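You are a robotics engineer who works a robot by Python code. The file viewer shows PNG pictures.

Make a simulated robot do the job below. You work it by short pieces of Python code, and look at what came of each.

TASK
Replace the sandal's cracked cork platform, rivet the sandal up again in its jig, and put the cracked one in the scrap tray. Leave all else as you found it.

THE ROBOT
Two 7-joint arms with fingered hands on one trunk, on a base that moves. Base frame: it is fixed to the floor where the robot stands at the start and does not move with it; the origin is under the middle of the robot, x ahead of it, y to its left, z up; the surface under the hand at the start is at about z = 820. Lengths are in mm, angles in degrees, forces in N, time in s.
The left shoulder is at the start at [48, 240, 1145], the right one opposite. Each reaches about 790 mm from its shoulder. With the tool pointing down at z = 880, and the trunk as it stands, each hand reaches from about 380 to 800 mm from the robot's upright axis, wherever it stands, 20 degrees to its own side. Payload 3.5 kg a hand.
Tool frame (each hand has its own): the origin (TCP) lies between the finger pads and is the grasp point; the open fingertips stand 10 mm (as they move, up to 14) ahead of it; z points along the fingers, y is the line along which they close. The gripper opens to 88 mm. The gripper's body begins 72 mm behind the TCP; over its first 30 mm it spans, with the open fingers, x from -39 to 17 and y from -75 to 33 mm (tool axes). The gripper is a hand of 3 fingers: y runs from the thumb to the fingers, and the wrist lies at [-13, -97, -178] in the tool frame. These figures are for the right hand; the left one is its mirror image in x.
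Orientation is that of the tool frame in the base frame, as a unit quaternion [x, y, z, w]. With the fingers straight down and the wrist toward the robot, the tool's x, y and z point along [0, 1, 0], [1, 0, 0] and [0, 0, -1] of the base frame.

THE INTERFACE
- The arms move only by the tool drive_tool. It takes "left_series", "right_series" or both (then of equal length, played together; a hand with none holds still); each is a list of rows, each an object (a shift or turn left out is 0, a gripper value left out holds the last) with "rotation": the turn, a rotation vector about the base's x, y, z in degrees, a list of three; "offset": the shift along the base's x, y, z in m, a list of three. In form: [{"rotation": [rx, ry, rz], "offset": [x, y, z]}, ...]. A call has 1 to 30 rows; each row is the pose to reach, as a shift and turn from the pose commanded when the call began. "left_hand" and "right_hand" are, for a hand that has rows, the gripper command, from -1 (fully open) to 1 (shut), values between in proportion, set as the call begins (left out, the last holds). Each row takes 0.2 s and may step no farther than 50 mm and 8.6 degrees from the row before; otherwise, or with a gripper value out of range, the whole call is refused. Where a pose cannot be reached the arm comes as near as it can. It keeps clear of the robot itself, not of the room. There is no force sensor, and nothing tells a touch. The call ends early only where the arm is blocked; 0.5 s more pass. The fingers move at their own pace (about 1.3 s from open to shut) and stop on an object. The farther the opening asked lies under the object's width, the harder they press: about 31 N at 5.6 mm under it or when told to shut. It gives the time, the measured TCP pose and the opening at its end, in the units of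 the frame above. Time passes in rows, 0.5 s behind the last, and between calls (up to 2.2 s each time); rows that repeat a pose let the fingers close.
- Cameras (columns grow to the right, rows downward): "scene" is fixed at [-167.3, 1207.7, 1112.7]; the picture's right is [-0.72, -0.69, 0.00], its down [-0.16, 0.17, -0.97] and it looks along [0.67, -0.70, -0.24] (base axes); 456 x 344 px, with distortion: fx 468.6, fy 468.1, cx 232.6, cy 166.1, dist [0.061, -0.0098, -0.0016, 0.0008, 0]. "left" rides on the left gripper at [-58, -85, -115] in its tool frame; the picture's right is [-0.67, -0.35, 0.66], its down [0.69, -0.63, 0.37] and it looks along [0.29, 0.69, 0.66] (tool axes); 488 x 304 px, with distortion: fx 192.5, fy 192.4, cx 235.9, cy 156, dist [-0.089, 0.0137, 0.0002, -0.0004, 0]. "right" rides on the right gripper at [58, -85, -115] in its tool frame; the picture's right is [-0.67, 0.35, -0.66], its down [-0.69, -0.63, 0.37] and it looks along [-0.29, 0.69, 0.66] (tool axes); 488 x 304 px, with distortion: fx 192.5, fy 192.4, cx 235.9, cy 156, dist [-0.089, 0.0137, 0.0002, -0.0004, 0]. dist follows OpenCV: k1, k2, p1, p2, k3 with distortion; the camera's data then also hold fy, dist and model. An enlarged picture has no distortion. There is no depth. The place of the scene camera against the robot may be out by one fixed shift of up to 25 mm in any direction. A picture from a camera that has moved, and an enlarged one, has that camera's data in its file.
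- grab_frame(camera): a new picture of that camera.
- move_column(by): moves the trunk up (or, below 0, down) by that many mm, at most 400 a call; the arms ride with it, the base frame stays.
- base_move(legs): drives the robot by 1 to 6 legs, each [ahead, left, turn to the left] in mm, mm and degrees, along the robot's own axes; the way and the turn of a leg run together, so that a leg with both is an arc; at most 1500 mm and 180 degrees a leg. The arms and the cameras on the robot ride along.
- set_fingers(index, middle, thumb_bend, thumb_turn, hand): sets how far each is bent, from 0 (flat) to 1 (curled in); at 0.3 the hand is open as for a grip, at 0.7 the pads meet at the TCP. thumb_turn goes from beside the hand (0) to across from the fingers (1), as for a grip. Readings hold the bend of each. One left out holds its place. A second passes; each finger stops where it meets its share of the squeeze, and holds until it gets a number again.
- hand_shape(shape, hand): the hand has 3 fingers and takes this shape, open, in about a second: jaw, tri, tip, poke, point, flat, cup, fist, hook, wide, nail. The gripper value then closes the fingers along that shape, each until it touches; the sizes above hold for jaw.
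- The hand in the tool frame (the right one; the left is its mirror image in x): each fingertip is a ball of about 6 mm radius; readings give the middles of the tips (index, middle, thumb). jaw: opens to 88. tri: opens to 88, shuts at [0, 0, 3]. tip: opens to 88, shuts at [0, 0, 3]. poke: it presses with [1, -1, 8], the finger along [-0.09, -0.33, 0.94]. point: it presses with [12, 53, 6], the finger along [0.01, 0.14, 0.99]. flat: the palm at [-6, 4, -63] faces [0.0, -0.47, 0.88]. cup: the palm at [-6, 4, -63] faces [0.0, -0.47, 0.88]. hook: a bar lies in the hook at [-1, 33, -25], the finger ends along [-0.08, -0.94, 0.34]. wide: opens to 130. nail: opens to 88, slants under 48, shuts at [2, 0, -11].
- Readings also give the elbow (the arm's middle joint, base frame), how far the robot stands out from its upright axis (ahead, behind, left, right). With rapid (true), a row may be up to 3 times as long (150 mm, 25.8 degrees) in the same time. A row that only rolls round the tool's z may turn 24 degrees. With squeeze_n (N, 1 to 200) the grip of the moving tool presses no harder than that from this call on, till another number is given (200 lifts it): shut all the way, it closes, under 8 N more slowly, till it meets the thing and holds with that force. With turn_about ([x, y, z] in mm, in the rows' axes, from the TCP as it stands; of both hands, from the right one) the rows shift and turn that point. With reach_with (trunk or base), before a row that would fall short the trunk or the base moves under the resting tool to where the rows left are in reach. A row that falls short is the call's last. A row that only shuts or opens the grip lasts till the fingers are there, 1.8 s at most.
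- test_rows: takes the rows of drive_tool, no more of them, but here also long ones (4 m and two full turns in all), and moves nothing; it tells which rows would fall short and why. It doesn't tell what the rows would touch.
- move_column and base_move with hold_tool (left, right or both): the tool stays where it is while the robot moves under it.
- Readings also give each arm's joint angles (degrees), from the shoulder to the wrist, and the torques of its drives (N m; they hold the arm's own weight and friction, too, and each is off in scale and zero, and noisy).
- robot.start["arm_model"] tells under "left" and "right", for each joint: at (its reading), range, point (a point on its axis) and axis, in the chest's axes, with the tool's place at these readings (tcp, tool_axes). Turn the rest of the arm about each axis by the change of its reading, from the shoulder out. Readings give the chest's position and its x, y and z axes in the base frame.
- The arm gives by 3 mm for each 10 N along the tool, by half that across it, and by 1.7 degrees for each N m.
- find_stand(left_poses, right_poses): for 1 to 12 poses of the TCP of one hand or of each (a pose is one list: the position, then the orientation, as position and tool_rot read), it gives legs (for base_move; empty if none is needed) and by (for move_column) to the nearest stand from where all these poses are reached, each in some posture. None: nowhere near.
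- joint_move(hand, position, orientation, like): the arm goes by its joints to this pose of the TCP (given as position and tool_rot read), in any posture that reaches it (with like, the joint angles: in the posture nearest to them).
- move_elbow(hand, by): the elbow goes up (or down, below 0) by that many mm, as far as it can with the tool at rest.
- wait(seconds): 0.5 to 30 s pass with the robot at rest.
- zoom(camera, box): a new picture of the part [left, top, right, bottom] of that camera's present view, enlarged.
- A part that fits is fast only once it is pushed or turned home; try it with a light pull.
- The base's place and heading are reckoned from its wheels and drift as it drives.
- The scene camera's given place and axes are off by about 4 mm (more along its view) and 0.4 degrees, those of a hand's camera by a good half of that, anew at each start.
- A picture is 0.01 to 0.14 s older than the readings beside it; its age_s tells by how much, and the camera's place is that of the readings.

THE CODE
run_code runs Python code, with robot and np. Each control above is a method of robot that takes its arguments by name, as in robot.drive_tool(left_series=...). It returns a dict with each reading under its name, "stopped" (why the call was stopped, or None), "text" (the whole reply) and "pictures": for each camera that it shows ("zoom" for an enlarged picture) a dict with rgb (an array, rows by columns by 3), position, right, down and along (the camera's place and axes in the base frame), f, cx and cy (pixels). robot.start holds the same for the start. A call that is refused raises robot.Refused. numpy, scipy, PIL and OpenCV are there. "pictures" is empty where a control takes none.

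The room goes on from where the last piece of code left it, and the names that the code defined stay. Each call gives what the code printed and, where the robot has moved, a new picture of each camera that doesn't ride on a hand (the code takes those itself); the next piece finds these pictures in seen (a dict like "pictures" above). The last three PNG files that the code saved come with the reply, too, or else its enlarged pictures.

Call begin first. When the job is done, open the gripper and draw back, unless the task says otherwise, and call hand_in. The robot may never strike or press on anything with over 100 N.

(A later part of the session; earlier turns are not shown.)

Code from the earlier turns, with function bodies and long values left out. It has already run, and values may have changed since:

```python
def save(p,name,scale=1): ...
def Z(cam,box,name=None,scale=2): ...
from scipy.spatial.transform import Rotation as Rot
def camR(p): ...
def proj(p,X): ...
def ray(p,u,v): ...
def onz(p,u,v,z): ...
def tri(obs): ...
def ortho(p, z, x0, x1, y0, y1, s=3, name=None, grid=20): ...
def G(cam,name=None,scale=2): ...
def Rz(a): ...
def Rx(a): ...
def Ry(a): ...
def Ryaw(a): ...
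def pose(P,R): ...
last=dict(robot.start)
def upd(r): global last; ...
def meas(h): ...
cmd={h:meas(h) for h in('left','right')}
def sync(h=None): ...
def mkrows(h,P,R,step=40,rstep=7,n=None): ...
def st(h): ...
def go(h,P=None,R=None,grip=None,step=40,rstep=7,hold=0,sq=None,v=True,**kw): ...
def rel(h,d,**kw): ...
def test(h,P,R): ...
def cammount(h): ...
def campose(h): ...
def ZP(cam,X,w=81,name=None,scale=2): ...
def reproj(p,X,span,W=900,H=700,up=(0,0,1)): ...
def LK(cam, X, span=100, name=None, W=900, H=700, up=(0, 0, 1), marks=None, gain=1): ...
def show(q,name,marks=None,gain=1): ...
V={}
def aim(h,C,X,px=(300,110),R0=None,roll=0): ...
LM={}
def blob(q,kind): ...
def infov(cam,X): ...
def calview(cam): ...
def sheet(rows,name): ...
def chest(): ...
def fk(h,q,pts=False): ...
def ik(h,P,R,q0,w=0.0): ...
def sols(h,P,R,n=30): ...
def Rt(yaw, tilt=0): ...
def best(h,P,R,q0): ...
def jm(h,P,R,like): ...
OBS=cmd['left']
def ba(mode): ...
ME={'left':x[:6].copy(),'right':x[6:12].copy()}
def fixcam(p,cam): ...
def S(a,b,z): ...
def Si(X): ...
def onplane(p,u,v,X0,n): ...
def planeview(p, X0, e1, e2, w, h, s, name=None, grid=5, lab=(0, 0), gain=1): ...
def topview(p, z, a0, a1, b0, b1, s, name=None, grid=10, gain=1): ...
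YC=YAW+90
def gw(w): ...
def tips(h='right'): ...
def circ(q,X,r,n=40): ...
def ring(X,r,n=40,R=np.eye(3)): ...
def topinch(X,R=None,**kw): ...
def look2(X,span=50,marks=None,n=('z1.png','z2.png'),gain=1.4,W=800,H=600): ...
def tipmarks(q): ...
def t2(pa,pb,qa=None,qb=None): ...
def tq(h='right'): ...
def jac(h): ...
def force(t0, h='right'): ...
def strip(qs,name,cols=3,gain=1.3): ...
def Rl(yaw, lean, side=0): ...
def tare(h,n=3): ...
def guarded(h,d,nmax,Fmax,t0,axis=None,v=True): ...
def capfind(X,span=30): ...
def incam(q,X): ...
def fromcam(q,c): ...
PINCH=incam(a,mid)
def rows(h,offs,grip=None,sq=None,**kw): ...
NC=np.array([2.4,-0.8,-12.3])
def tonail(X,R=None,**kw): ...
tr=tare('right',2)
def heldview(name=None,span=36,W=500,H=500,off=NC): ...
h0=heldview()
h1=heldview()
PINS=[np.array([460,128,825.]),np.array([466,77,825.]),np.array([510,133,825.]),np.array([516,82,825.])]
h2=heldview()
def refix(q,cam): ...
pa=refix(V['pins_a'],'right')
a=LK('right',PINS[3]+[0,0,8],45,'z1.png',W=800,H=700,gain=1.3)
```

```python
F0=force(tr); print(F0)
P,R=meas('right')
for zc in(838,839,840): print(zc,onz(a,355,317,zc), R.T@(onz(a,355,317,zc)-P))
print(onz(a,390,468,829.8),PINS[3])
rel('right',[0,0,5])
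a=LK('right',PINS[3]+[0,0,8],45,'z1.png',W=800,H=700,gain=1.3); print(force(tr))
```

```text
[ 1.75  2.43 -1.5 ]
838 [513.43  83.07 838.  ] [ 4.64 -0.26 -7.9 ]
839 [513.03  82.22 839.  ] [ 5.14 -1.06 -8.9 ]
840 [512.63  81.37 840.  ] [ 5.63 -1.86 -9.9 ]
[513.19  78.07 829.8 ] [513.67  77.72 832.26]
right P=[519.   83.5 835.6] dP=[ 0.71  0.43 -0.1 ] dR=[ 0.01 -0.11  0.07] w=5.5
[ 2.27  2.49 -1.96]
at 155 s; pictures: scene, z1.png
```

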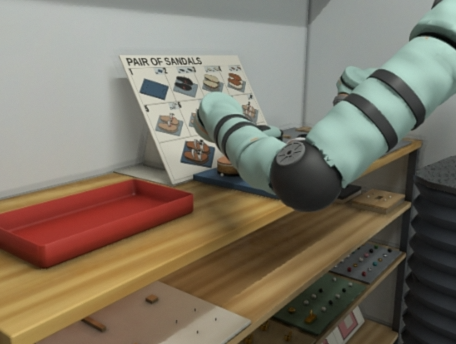

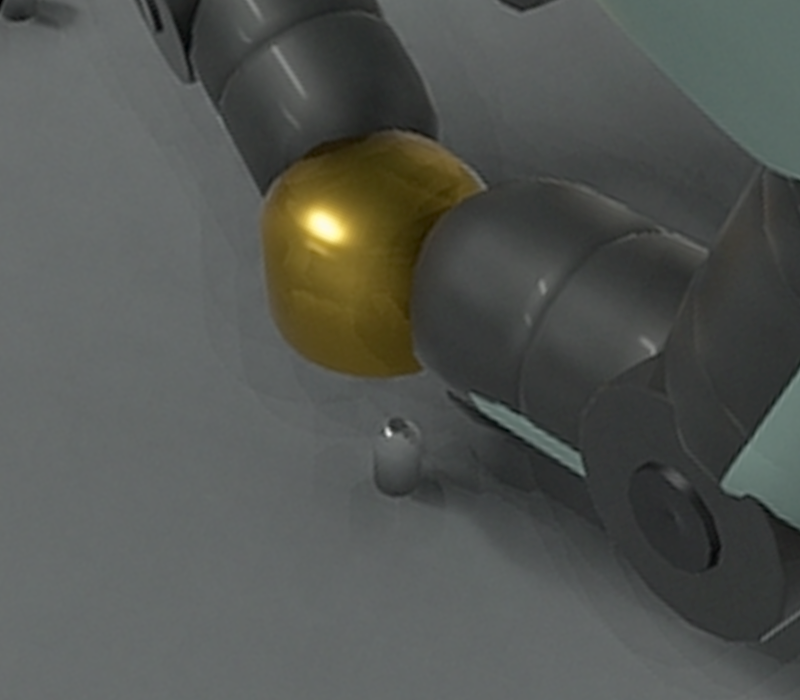

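```python
P,R=meas('right')
cap=onz(a,378,252,P[2]+8.9); pin=onz(a,397,478,829.8); print(cap,pin,R.T@(cap-P))
d=pin-cap
rel('right',[d[0],d[1],-3]); tm=tare('right',2)
guarded('right',[0,0,-1.2],9,2.0,tm)
a=LK('right',PINS[3]+[0,0,3],45,'z1.png',W=800,H=700,gain=1.3)
```

```text
[514.12  81.47 844.5 ] [513.12  76.99 829.8 ] [ 5.06 -1.44 -8.91]
right P=[517.8  79.7 832.2] dP=[ 0.51  1.1  -0.5 ] dR=[0.11 0.01 0.07] w=5.5
   [  48.82 -315.96  831.5 ] dP [1.51 0.4  0.2 ] F [-0.09 -0.15  0.2 ]
   [  48.82 -315.96  830.3 ] dP [-0.69  0.9   0.8 ] F [ 0.01 -0.32  0.71]
   [  48.82 -315.96  829.1 ] dP [0.31 1.7  0.9 ] F [-0.36 -0.11  0.48]
   [  48.82 -315.96  827.9 ] dP [ 0.91 -0.6  -0.4 ] F [0.04 0.16 0.09]
   [  48.82 -315.96  826.7 ] dP [1.01 0.2  0.4 ] F [-0.32 -0.6   2.21]
at 160 s; pictures: scene, z1.png
```

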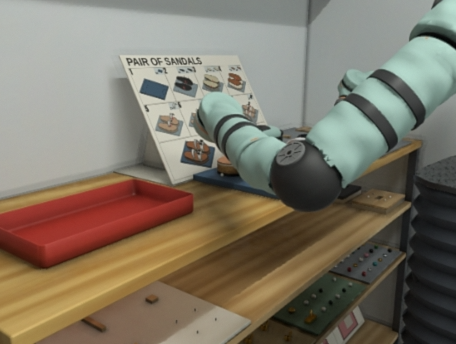

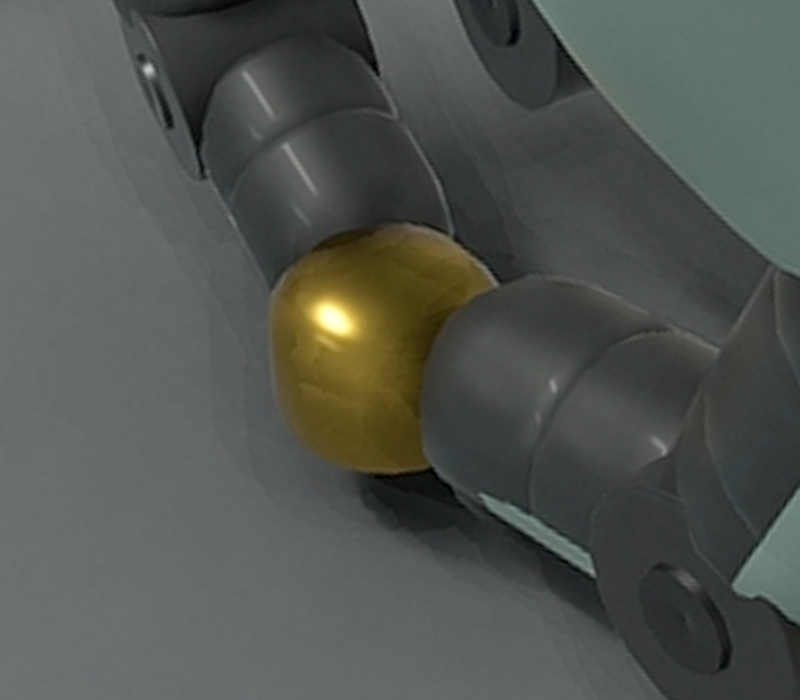

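```python
go('right',grip=gw(18),hold=2); print(force(tm))
qs=[LK('right',PINS[3]+[0,0,3],40,W=500,H=500)]
rel('right',[0,0,20],step=8)
qs.append(LK('right',PINS[3]+[0,0,3],40,W=500,H=500)); strip(qs,'s.png',2)
bb=blob(qs[1],'gold'); print(onz(qs[1],bb[0],bb[1],834.5),bb[2]/12.5**2)
```

```text
right P=[518.3  78.8 826.7] dP=[1.01 0.2  0.  ] dR=[-0.   -0.    0.07] w=17.7
[0.19 0.1  0.08]
right P=[517.2  80.4 847.7] dP=[-0.09  1.8   1.  ] dR=[ 0.01 -0.11  0.07] w=17.7
[496.57  69.01 834.5 ] 141.7216
at 162 s; pictures: scene, s.png
```

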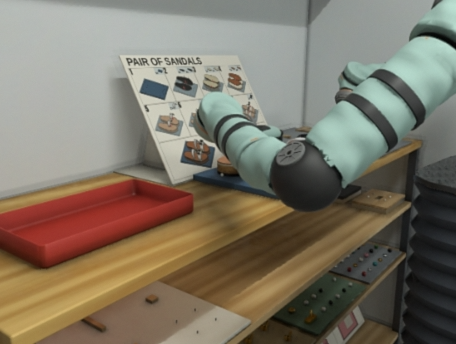

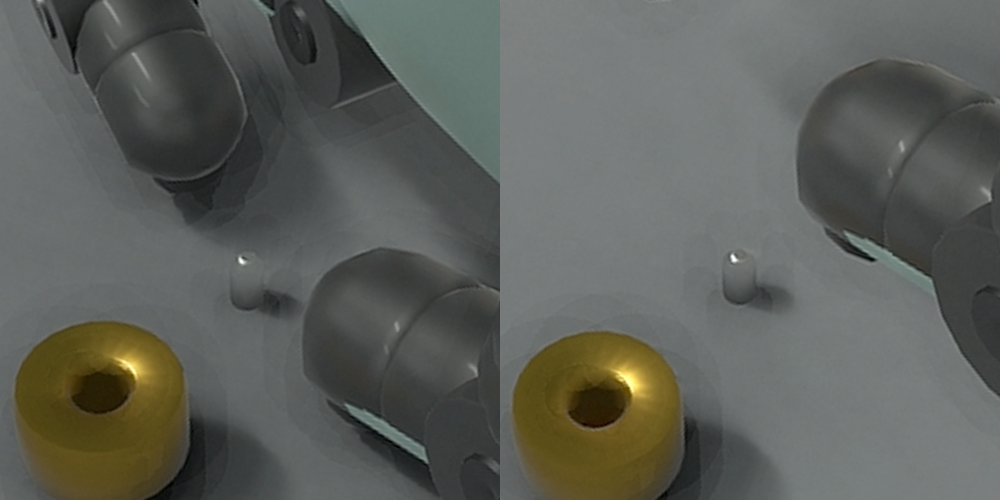

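```python
rel('right',[0,0,45])
rel('left',[0,0,25],step=10); rel('left',[0,0,100])
for Cc,px,roll in[((400,340,1010),(300,110),0),((400,340,1010),(330,120),10),((390,320,990),(330,120),20),((400,330,980),(340,140),30)]:
    P,R=aim('left',np.array(Cc,float),(490,90,835),px,R0=OBS[1],roll=roll)
    q,e=best('left',P,R,np.array(last['left_joint angles'])); J=fk('left',q,True)[2]
    print(Cc,roll,'tcp',P.round(),'wr',J[5].round(),'el',J[3].round(),q.round(),round(e),test('left',P,R).split('\n')[0])
```

```text
right P=[516.8  79.9 890.7] dP=[-0.49  1.3  -1.  ] dR=[ 0.01 -0.11  0.07] w=17.7
left P=[440.  451.5 885.3] dP=[ 1.82 -1.03  1.17] dR=[ 0.08 -0.28  0.19] w=0.1
left P=[438.5 450.6 984.8] dP=[ 0.32 -1.93  0.67] dR=[ 0.11 -0.17  0.16] w=0.1
(400, 340, 1010) 0 tcp [509. 250. 946.] wr [ 440.  375. 1091.] el [ 328.  634. 1041.] [ 65.  38. -53. 106.  74. -58.   3.] 0 every row is in reach
(400, 340, 1010) 10 tcp [508. 234. 975.] wr [ 428.  378. 1094.] el [ 322.  637. 1032.] [ 63.  38. -51. 109.  69. -50.  -8.] 0 every row is in reach
(390, 320, 990) 20 tcp [498. 211. 969.] wr [ 405.  354. 1079.] el [ 319.  619. 1012.] [ 61.  34. -52. 111.  56. -51.  -9.] 0 every row is in reach
(400, 330, 980) 30 tcp [485. 200. 975.] wr [ 413.  365. 1069.] el [ 317.  630. 1015.] [ 61.  36. -53. 110.  68. -39. -33.] 0 every row is in reach
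at 165 s; pictures: scene
```

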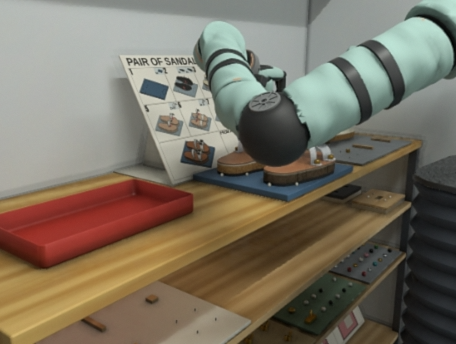

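```python
P,R=aim('left',np.array([430,385,975.]),(490,90,835),(330,120),R0=OBS[1],roll=20); print(P)
go('left',P+[0,0,25],R); go('left',P,R); OBS2=cmd['left']
upd(robot.hand_shape(shape='tip',hand='right'))
go('right',grip=gw(20),sq=10,hold=2)
CP=np.array([496.6,69,834.6])
for yaw in(YC,70):
  for t in(-50,0,50):
    R=Rot.from_rotvec(-Ryaw(yaw)[:,1]*t,degrees=True).as_matrix()@Ryaw(yaw)
    q,e=best('right',CP,R,np.array(last['right_joint angles'])); J=fk('right',q,True)[2]
    print(yaw,t,'wr',J[5].round(),'el',J[3].round(),q.round(),round(e),test('right',CP,R).split('\n')[0])
a,b=look2(CP,50)
```

```text
[517.71 257.21 966.77]
left P=[520.8 255.6 991.1] dP=[ 3.09 -1.61 -0.67] dR=[ 0.19 -0.01  0.26] w=0.1
left P=[518.9 257.  966.4] dP=[ 1.19 -0.21 -0.37] dR=[0.16 0.02 0.37] w=0.1
right P=[517.9  77.4 892.8] dP=[ 0.61 -1.2   1.1 ] dR=[0.11 0.01 0.07] w=21.8
96.7 -50 wr [627.  -9. 952.] el [ 359.   18. 1051.] [  73.   22.  -36.   11.  164. -164.   -1.] 24 right hand would fall short: row 1 (row 1: joint 5 at its end (1 is at the shoulder); short by 13.0 mm and 10.0 degrees; the last pose is in reach with the trunk moved by -100.0 mm; with reach_with the robot looks for a place from which the rows are in reach)
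96.7 0 wr [ 520.  -26. 1012.] el [ 258. -141.  996.] [ 45.  47. -30.  84. 122. -99. -38.] 0 every row is in reach
96.7 50 wr [381. -42. 959.] el [ 204. -224. 1094.] [ 48.  76. -70. 113.  64.  -6. -55.] 0 every row is in reach
70 -50 wr [599. -71. 939.] el [319. -47. 999.] [  57.   29.  -14.   34.  143. -140.    6.] 0 every row is in reach
70 0 wr [ 475.  -26. 1012.] el [ 225. -165.  990.] [ 38.  52. -29.  96. 104. -80. -16.] 0 every row is in reach
70 50 wr [343.  22. 959.] el [ 111. -139.  905.] [ 12.  39. -20. 121.  38. -56. -30.] 0 every row is in reach
at 172 s; pictures: scene, z1.png, z2.png
```

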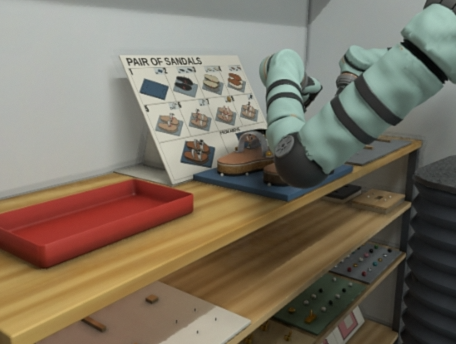

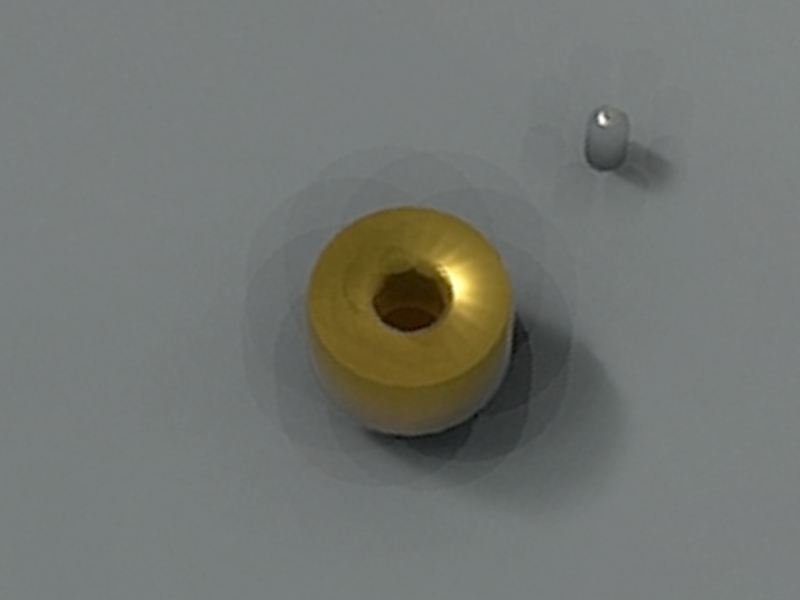

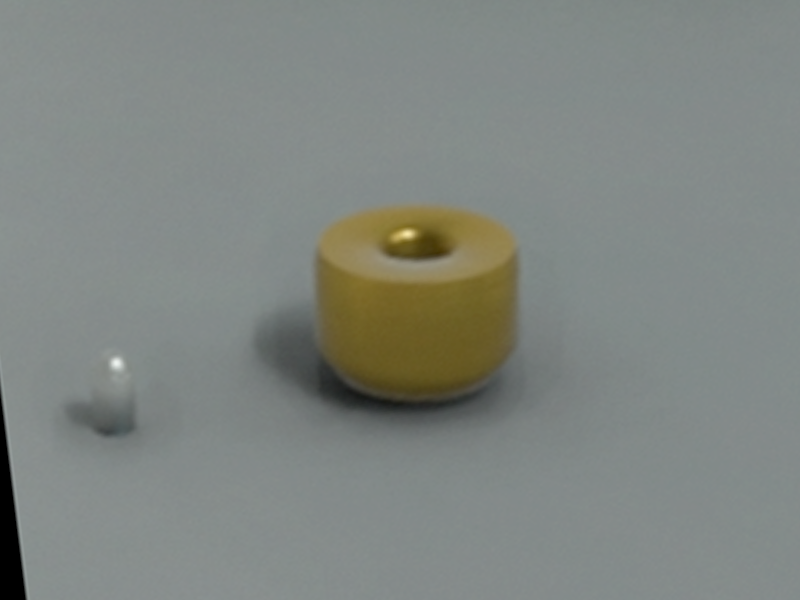

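```python
X_,e=t2((411,297),(418,244)); print(X_,e)
print('pin base',t2((606,157),(114,426)))
CP=X_-[0,0,4.3]; ZM=830.0
def Rf(t,yaw=70): return Rot.from_rotvec(-Ryaw(yaw)[:,1]*t,degrees=True).as_matrix()@Ryaw(yaw)
PC=np.array([0.3,-1.0,3.0])
topinch([CP[0],CP[1],880],Rf(-47))
topinch([CP[0],CP[1],850],step=15); tm=tare('right',2)
print(last['right_joint angles'],last['right_elbow'],last['right_fingertips'])
topinch([CP[0],CP[1],841],step=5)
a,b=look2(CP+[0,0,3],50,lambda q:tipmarks(q)+[fromcam(a,PINCH)] if 0 else tipmarks(q))
print(fromcam(a,PINCH))
```

```text
[496.31  67.32 837.85] 0.5027965937234673
pin base (array([513.29,  77.88, 828.49]), np.float64(0.43516600436901787))
right P=[498.1  67.2 882.5] dP=[-0.8  -0.24  0.67] dR=[ 0.02 -0.07  0.13] w=21.8
right P=[499.4  67.7 852.4] dP=[0.5  0.26 0.57] dR=[ 0.02 -0.07  0.13] w=21.8
[59.6, 40.7, -42.0, 44.5, 158.4, -120.7, -4.5] [312.5, -89.3, 1024.4] [[-0.4, 16.5, 3.9], [-7.2, -2.8, -39.8], [0.5, -16.2, 2.1]]
right P=[500.8  67.5 843.4] dP=[1.9  0.06 0.57] dR=[ 0.06 -0.12  0.25] w=21.8
[496.94  66.96 841.92]
at 176 s; pictures: scene, z1.png, z2.png
```

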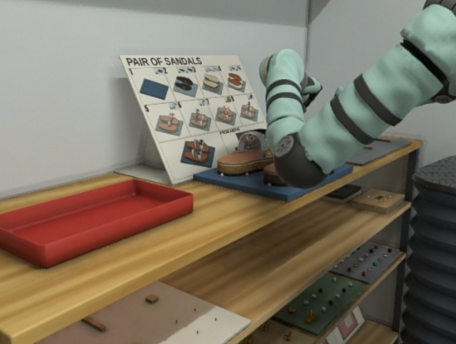

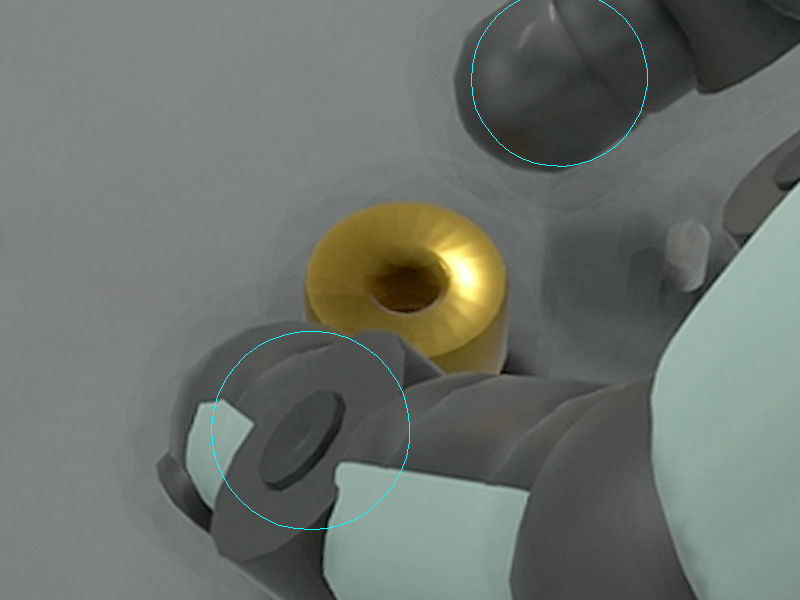

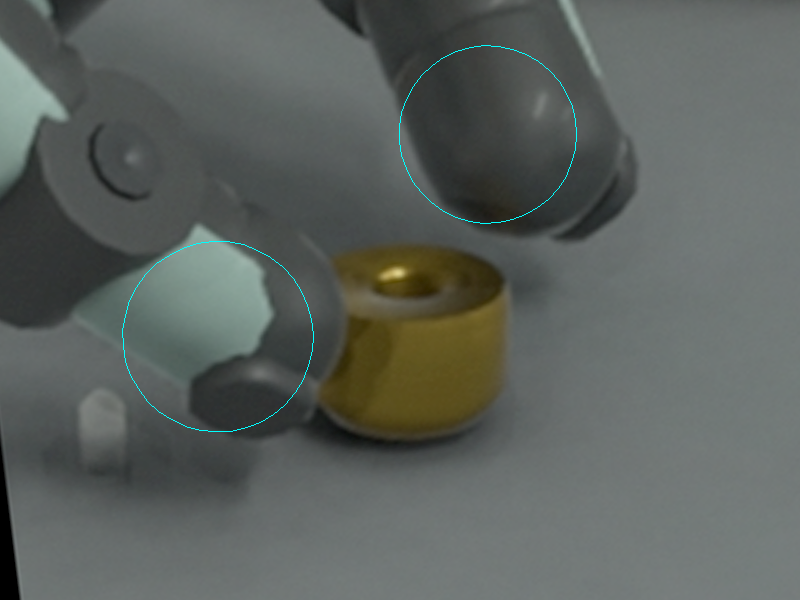

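```python
cap,e=t2((406,279),(406,283)); print('cap',cap,e)
ix,e=t2((545,82),(252,320)); print('ix',ix,e)
th,e=t2((276,428),(518,140)); print('th',th,e)
mid=(ix+th)/2; d=cap-mid; print(d, incam(a,mid), PINCH, cmd['right'][1].T@(ix-th))
rel('right',[d[0],d[1],-2])
guarded('right',[0,0,-1],7,1.8,tm)
go('right',grip=1,sq=3,hold=1); print(last['right_fingertips'][::2],force(tm))
a,b=look2(CP+[0,0,3],50)
```

```text
cap [496.2   67.86 837.96] 0.3843932773718923
ix [502.66  82.65 841.19] 0.4990007123425317
th [491.56  52.87 842.08] 0.034503475086757635
[-0.91  0.11 -3.68] [ -9.58  28.7  152.23] [ -9.77  29.03 151.45] [-0.82 31.78  0.42]
right P=[498.7  67.9 841. ] dP=[0.7  0.36 0.17] dR=[ 0.1  -0.24  0.1 ] w=21.8
   [  28.37 -324.69  839.83] dP [-0.5  -1.14  0.47] F [ 0.92 -1.11  0.63]
   [  28.37 -324.69  838.83] dP [0.3  0.66 0.27] F [ 0.46 -0.95  1.03]
   [  28.37 -324.69  837.83] dP [ 1.1  -0.24  0.27] F [ 2.06 -0.55  0.58]
   [  28.37 -324.69  836.83] dP [ 1.4   0.76 -0.73] F [ 3.53 -1.1   3.3 ]
right P=[499.3  68.7 836.4] dP=[ 1.3   1.16 -0.43] dR=[ 0.1  -0.24  0.1 ] w=3.0
[[0.7, 10.3, 4.1], [1.6, -11.3, 2.9]] [ 2.65 -0.59  4.64]
at 180 s; pictures: scene, z1.png, z2.png
```

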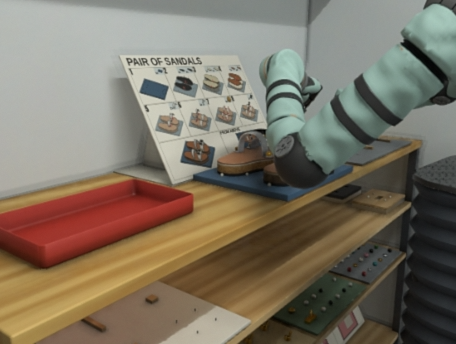

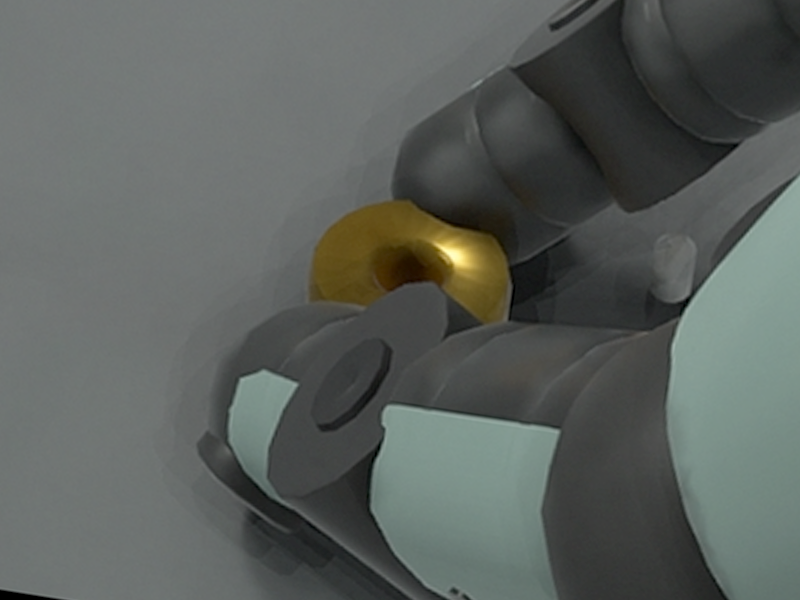

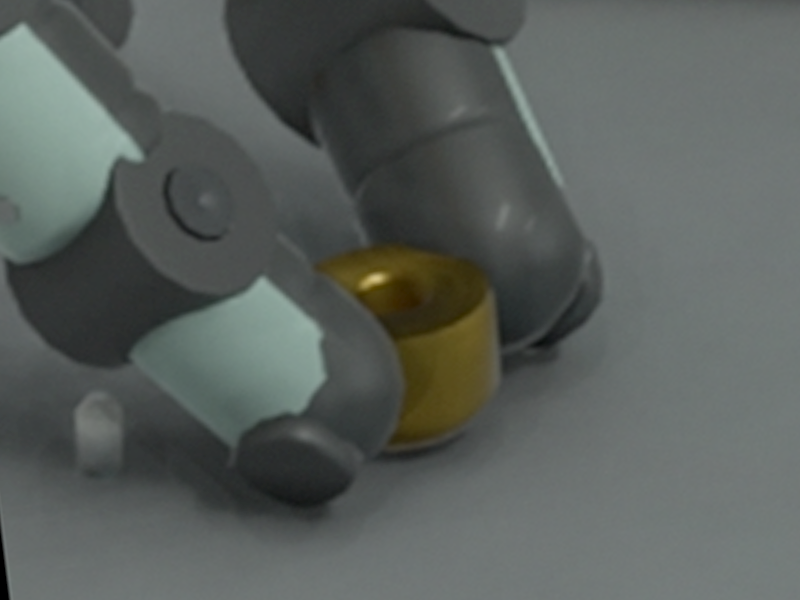

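```python
CQ=np.array([492,45,0.])
rel('right',[0,0,12],step=6,sq=4,grip=1)
topinch(CQ+[0,0,847],Rf(0),rstep=6)
topinch(CQ+[0,0,845],Rf(48),rstep=6)
print(last['right_joint angles'],last['right_elbow'],last['right_fingertips'])
a,b=look2(CQ+[0,0,842],50)
```

```text
right P=[498.1  68.3 848.9] dP=[0.1  0.76 0.07] dR=[-0.01 -0.22  0.14] w=6.5
right P=[494.   46.4 850.6] dP=[1.38 0.56 0.6 ] dR=[ 0.15  0.21 -0.04] w=5.2
right P=[490.4  46.4 847.5] dP=[-0.04 -0.23  0.27] dR=[0.13 0.21 0.25] w=5.2
[8.5, 34.4, -8.7, 123.1, 50.7, -64.2, -40.1] [89.9, -118.4, 896.3] [[0.9, 10.8, 4.5], [-7.5, -3.5, -45.6], [1.4, -12.0, 3.2]]
at 185 s; pictures: scene, z1.png, z2.png
```

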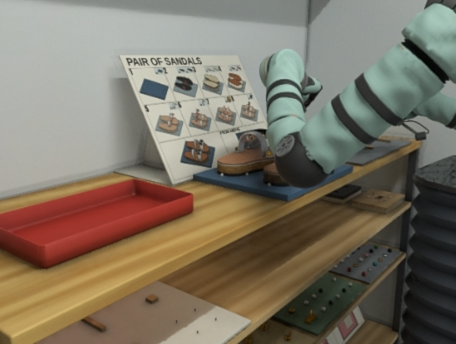

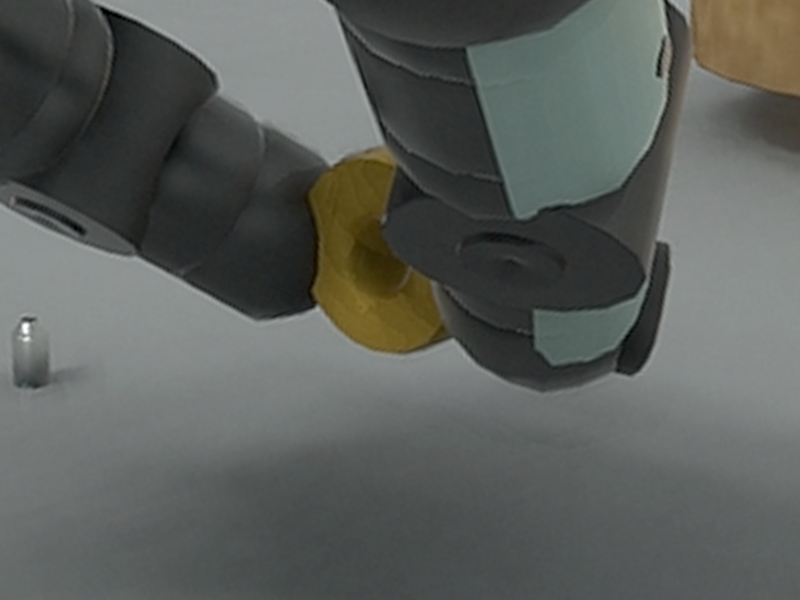

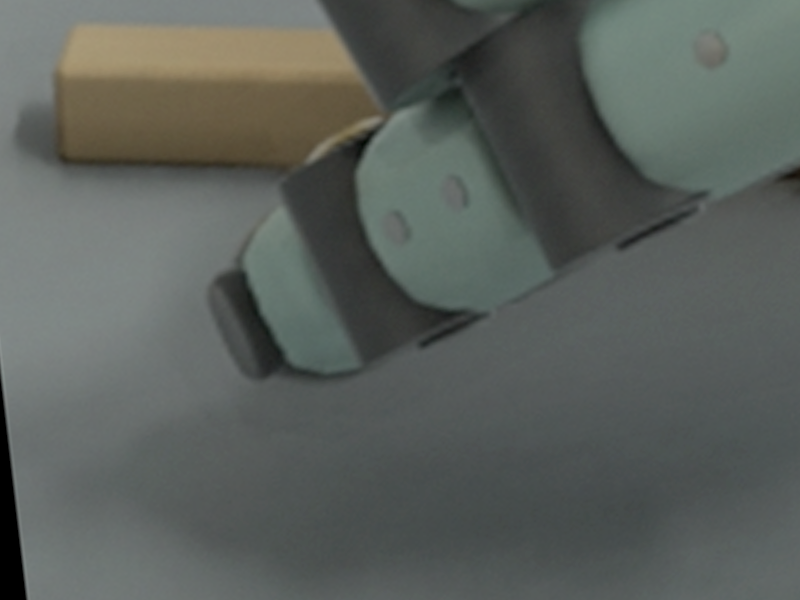

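```python
topinch(CQ+[0,0,841],Rf(54)); tm=tare('right',2)
guarded('right',[0,0,-1],8,1.2,tm)
qs=[LK('right',CQ+[0,0,836],40,W=500,H=400),LK('left',CQ+[0,0,836],40,W=500,H=400)]
go('right',grip=1,sq=1,hold=1); print(last['right_fingertips'][::2],force(tm))
qs+=[LK('right',CQ+[0,0,836],40,W=500,H=400),LK('left',CQ+[0,0,836],40,W=500,H=400)]
strip(qs,'s.png',2)
```

```text
right P=[489.1  46.1 843. ] dP=[-1.13 -0.61 -0.01] dR=[-0.13  0.16  0.26] w=5.2
   [  18.22 -344.48  842.01] dP [-0.13 -0.41  0.59] F [-1.99 -0.41  0.77]
   [  18.22 -344.48  841.01] dP [ 0.17 -1.11  0.89] F [ 1.45  0.21 -0.9 ]
   [  18.22 -344.48  840.01] dP [-0.43 -0.31  0.09] F [-1.01 -0.24  0.39]
   [  18.22 -344.48  839.01] dP [-1.13 -0.71 -0.31] F [-2.39 -0.49  0.85]
   [  18.22 -344.48  838.01] dP [-0.13 -1.31 -0.01] F [ 0.41  0.16 -0.09]
   [  18.22 -344.48  837.01] dP [-0.83 -0.21 -0.61] F [-1.17 -0.55  1.57]
right P=[489.3  46.5 836.3] dP=[-0.93 -0.21 -0.71] dR=[-0.08  0.16  0.16] w=4.3
[[0.9, 10.8, 4.5], [-0.1, -11.4, 3.6]] [-1.56 -0.46  1.38]
at 190 s; pictures: scene, s.png
```

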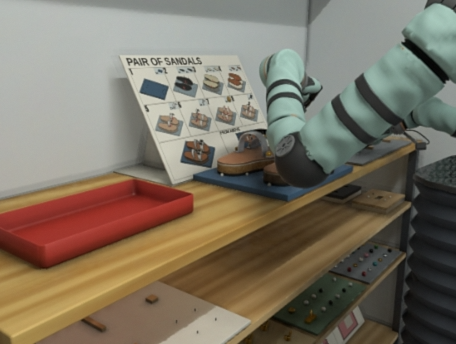

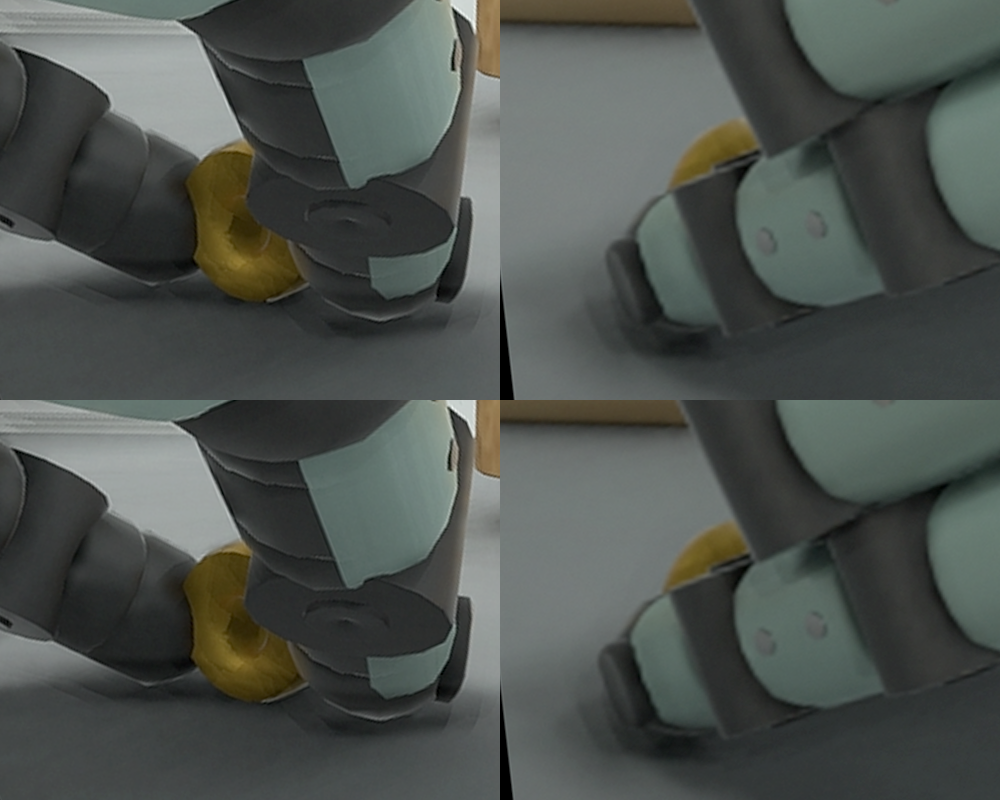

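```python
rel('right',[0,0,-0.8]); print(force(tm))
go('right',grip=gw(17),hold=3); print(last['right_fingertips'][::2],force(tm))
qs=[LK('right',CQ+[0,0,836],40,W=500,H=400),LK('left',CQ+[0,0,836],40,W=500,H=400)]
strip(qs,'s.png',2)
```

```text
right P=[489.6  46.4 836. ] dP=[-0.63 -0.31 -0.21] dR=[-0.08  0.16  0.16] w=4.9
[0.22 0.1  0.1 ]
right P=[489.6  46.4 836.1] dP=[-0.63 -0.31 -0.11] dR=[-0.08  0.16  0.16] w=18.6
[[1.2, 15.3, 3.0], [-0.3, -15.3, 1.7]] [ 0.3   0.02 -0.16]
at 193 s; pictures: scene, s.png
```

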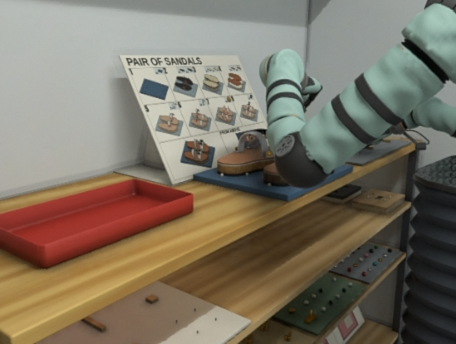

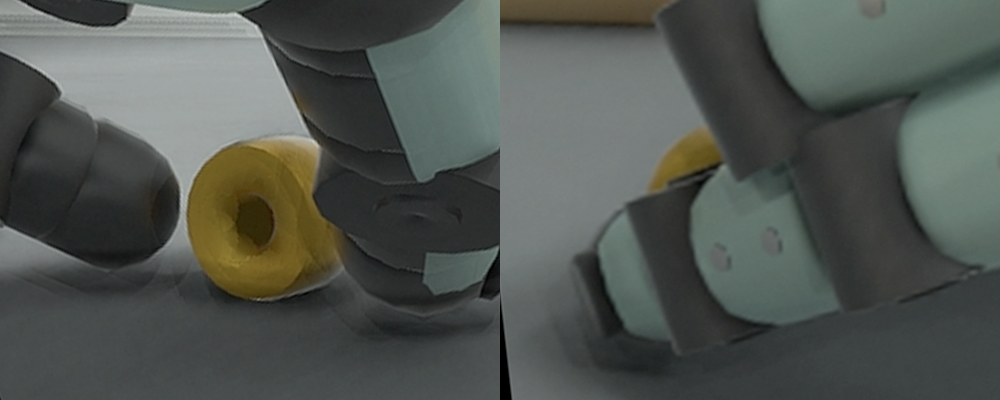

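```python
topinch(CQ+[0,0,842],step=4)
topinch(CQ+[0,0,842],Rf(0),rstep=6)
topinch(CQ+[0,0,841],Rf(-45),rstep=6); tm=tare('right',2)
print(last['right_joint angles'],last['right_fingertips'])
a,b=look2(CQ+[0,0,837],50)
```

```text
right P=[491.   47.1 844.4] dP=[0.77 0.39 0.39] dR=[-0.23  0.18  0.21] w=18.6
right P=[493.3  46.3 845.9] dP=[0.68 0.46 0.9 ] dR=[ 0.11 -0.02 -0.04] w=18.5
right P=[494.6  45.  843.7] dP=[ 0.07 -0.14  0.79] dR=[0.02 0.   0.17] w=18.5
[55.6, 39.8, -31.5, 45.2, 152.1, -126.2, -2.6] [[1.2, 15.3, 3.0], [-6.9, -3.1, -39.7], [-0.3, -15.3, 1.7]]
at 198 s; pictures: scene, z1.png, z2.png
```

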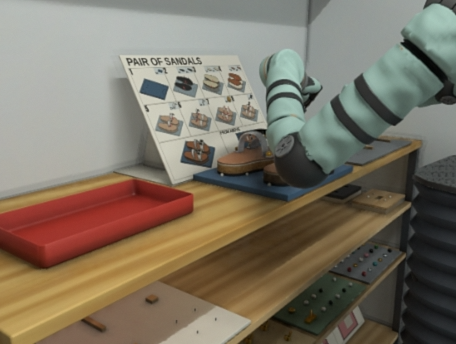

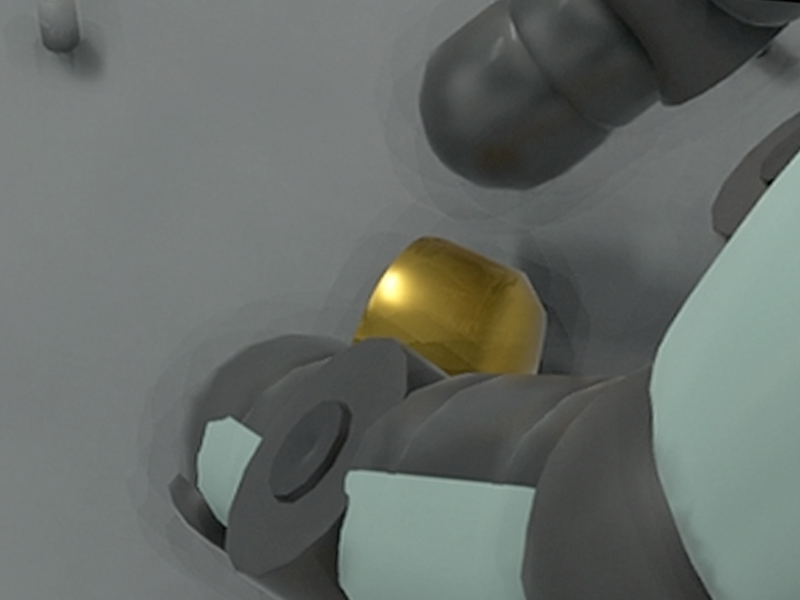

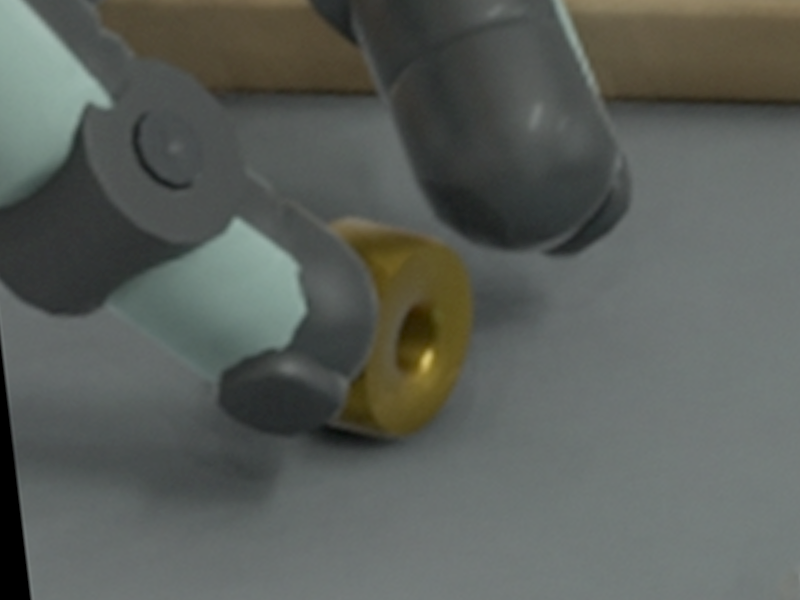

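```python
f,e=t2((383,305),(419,340)); print('face',f,e)
ix,e=t2((510,102),(283,305)); print('ix',ix,e)
th,e=t2((290,440),(516,150)); print('th',th,e)
mid=(ix+th)/2; ax=-Ryaw(70)[:,0]; tgt=f+4.3*ax; d=tgt-mid; print(d,incam(a,mid))
rel('right',[d[0],d[1],-2.5])
guarded('right',[0,0,-1],7,1.8,tm)
go('right',grip=1,sq=3,hold=1); print(last['right_fingertips'][::2],force(tm))
a,b=look2(CQ+[0,0,837],50)
```

```text
face [490.69  46.06 834.83] 0.09120145005829351
ix [497.13  58.09 841.53] 0.3536279322790133
th [487.23  30.53 842.  ] 0.14615116547714424
[ 2.55  0.28 -6.94] [ -9.39  28.87 151.94]
right P=[497.5  46.5 840.3] dP=[ 0.41  1.08 -0.11] dR=[0.02 0.   0.17] w=18.5
   [  24.88 -346.56  839.41] dP [ 0.11 -0.52 -0.31] F [-0.29  0.09  0.3 ]
   [  24.88 -346.56  838.41] dP [-0.69  0.18 -0.21] F [ 0.34 -0.3  -0.29]
   [  24.88 -346.56  837.41] dP [ 0.51 -0.02  1.09] F [ 1.68 -0.7   2.45]
right P=[497.4  44.9 838.3] dP=[ 0.31 -0.52  0.89] dR=[-0.09  0.02  0.22] w=9.6
[[0.7, 9.0, 3.5], [0.5, -12.4, 3.2]] [-0.43 -1.76  2.68]
at 202 s; pictures: scene, z1.png, z2.png
```

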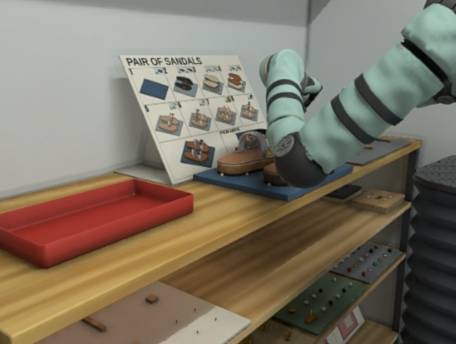

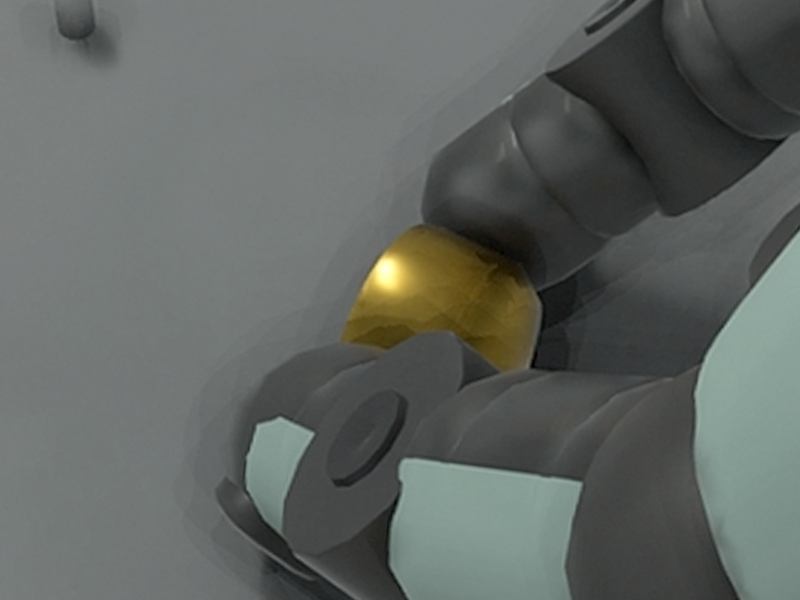

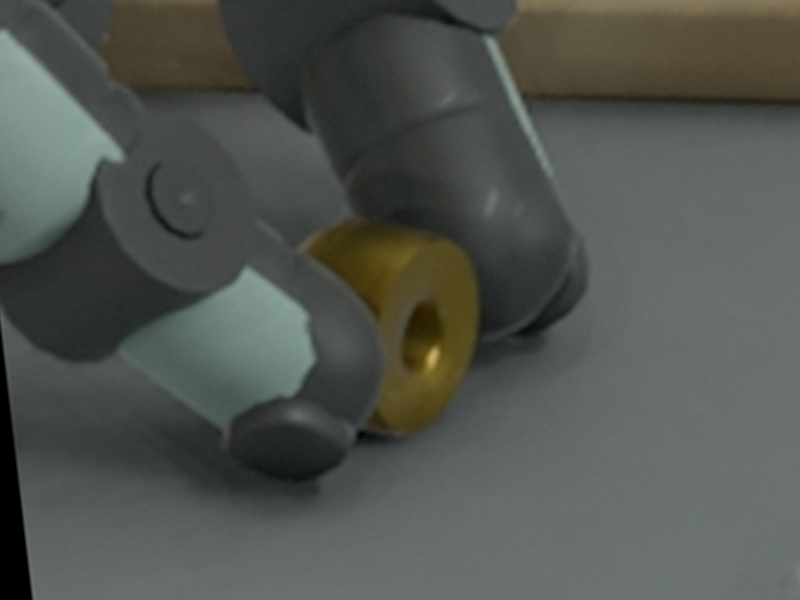

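```python
rel('right',[0,0,12],step=6,sq=4,grip=1)
topinch(CQ+[0,0,847],Rf(0),rstep=6)
topinch(CQ+[0,0,841],Rf(45),rstep=6); tm=tare('right',2)
qs=[LK('right',CQ+[0,0,838],40,W=500,H=400),LK('left',CQ+[0,0,838],40,W=500,H=400)]
guarded('right',[0,0,-1],7,2.0,tm)
qs+=[LK('right',CQ+[0,0,836],40,W=500,H=400),LK('left',CQ+[0,0,836],40,W=500,H=400)]
strip(qs,'s.png',2)
```

```text
right P=[498.   43.7 849.1] dP=[ 0.91 -1.72 -0.31] dR=[0.02 0.   0.17] w=6.7
right P=[493.2  45.8 851.5] dP=[ 0.58 -0.04  1.5 ] dR=[ 0.   -0.   -0.04] w=8.1
right P=[490.2  47.7 843.4] dP=[-0.35  1.11  0.07] dR=[-0.02  0.1  -0.09] w=8.1
   [  18.52 -344.63  842.33] dP [-0.85  0.51  0.47] F [-0.18 -0.2   0.37]
   [  18.52 -344.63  841.33] dP [ 0.45  0.71 -0.23] F [-0.19  0.19 -0.16]
   [  18.52 -344.63  840.33] dP [0.15 0.81 0.57] F [ 1.38  0.17 -0.66]
   [  18.52 -344.63  839.33] dP [0.35 1.11 1.07] F [-2.4  -0.49  1.08]
   [  18.52 -344.63  838.33] dP [-1.25  0.91 -0.53] F [ 1.5   0.16 -1.17]
   [  18.52 -344.63  837.33] dP [-1.15  1.11 -0.03] F [-2.8  -0.87  2.47]
at 210 s; pictures: scene, s.png
```

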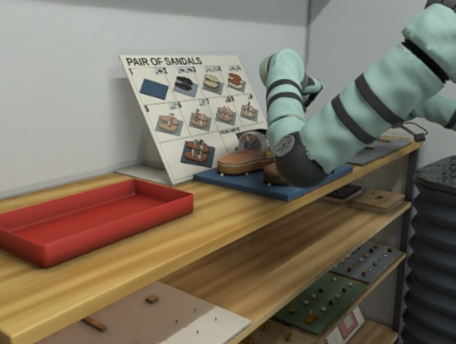

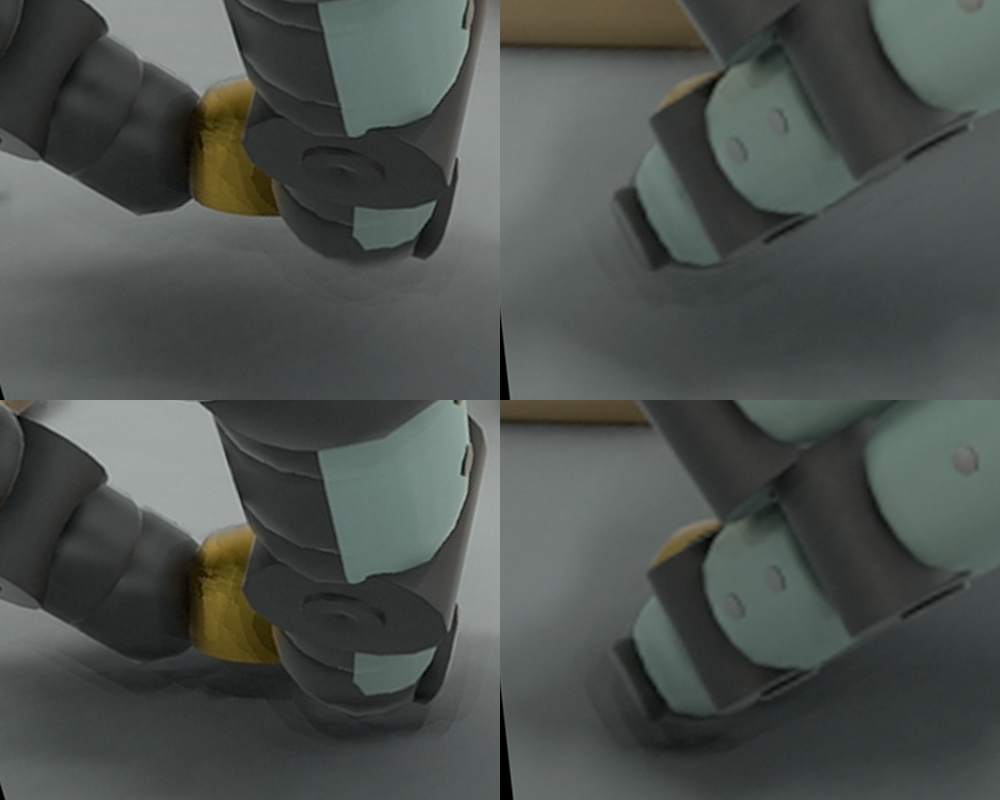

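```python
rel('right',[0,0,-1.3]); print(force(tm))
go('right',grip=1,sq=1,hold=1)
go('right',grip=gw(17),hold=3)
qs=[LK('right',CQ+[0,0,836],40,W=500,H=400)]
topinch(CQ+[0,0,860],step=8); topinch(CQ+[0,0,880],Rt(YC,0))
qs+=[LK('left',CQ+[0,0,836],40,W=500,H=400)]
strip(qs,'s.png',2)
o=capfind(CQ+[0,0,834]); Xc,e=tri([(q,bb[0],bb[1]) for q,bb in o]); print(Xc,e,[bb[2]/100 for q,bb in o]); PARK={'C2':Xc}
```

```text
right P=[490.3  46.5 837.3] dP=[-0.25 -0.09  1.27] dR=[-0.12  0.12 -0.13] w=8.2
[-1.58 -1.04  2.85]
right P=[490.2  46.7 837.2] dP=[-0.35  0.11  1.17] dR=[-0.12  0.12 -0.13] w=7.5
right P=[490.3  46.9 836.8] dP=[-0.25  0.31  0.77] dR=[-0.12  0.12 -0.13] w=18.6
right P=[490.4  46.2 861.3] dP=[-0.15 -0.39 -1.03] dR=[ 0.    0.21 -0.09] w=17.2
right P=[492.   46.8 883.5] dP=[-0.18  0.77  0.5 ] dR=[-0.11 -0.01 -0.05] w=17.4
[493.94  43.63 832.21] [0.52 0.52] [129.375, 115.875]
at 216 s; pictures: scene, s.png
```

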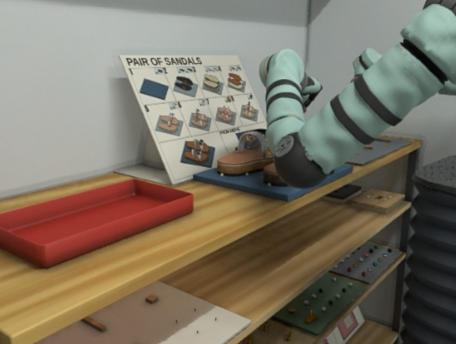

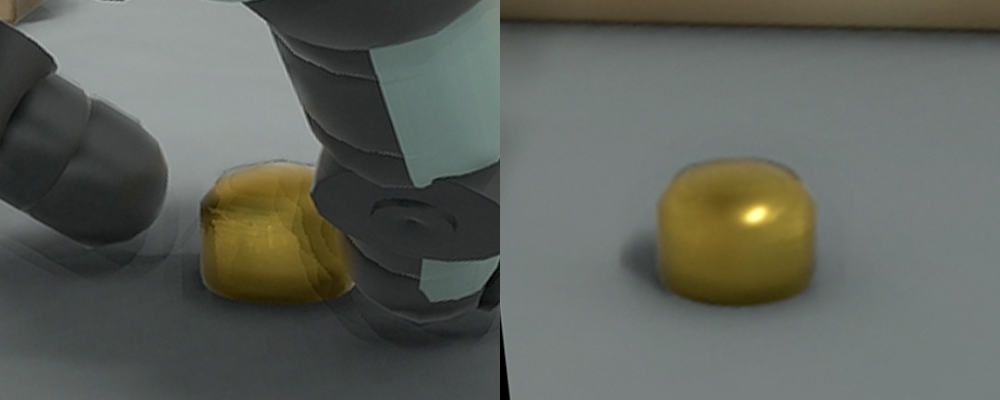

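```python
topinch([520,70,880],Rf(0,60))
upd(robot.hand_shape(shape='nail',hand='right'))
go('right',grip=gw(15),sq=20,hold=4); print(last['right_fingertips'])
T=tips(); M=(T[0]+T[2])/2
a,b=look2(M,50,tipmarks,gain=1.5)
```

```text
right P=[519.4  71.8 882.4] dP=[-1.36  1.08 -0.6 ] dR=[ 0.39  0.13 -0.13] w=17.4
right P=[519.9  72.2 882.9] dP=[-0.86  1.48 -0.1 ] dR=[ 0.33 -0.09 -0.02] w=14.8
[[2.0, 12.2, -10.8], [-7.9, -2.8, -40.8], [2.0, -14.0, -11.4]]
at 221 s; pictures: scene, z1.png, z2.png
```

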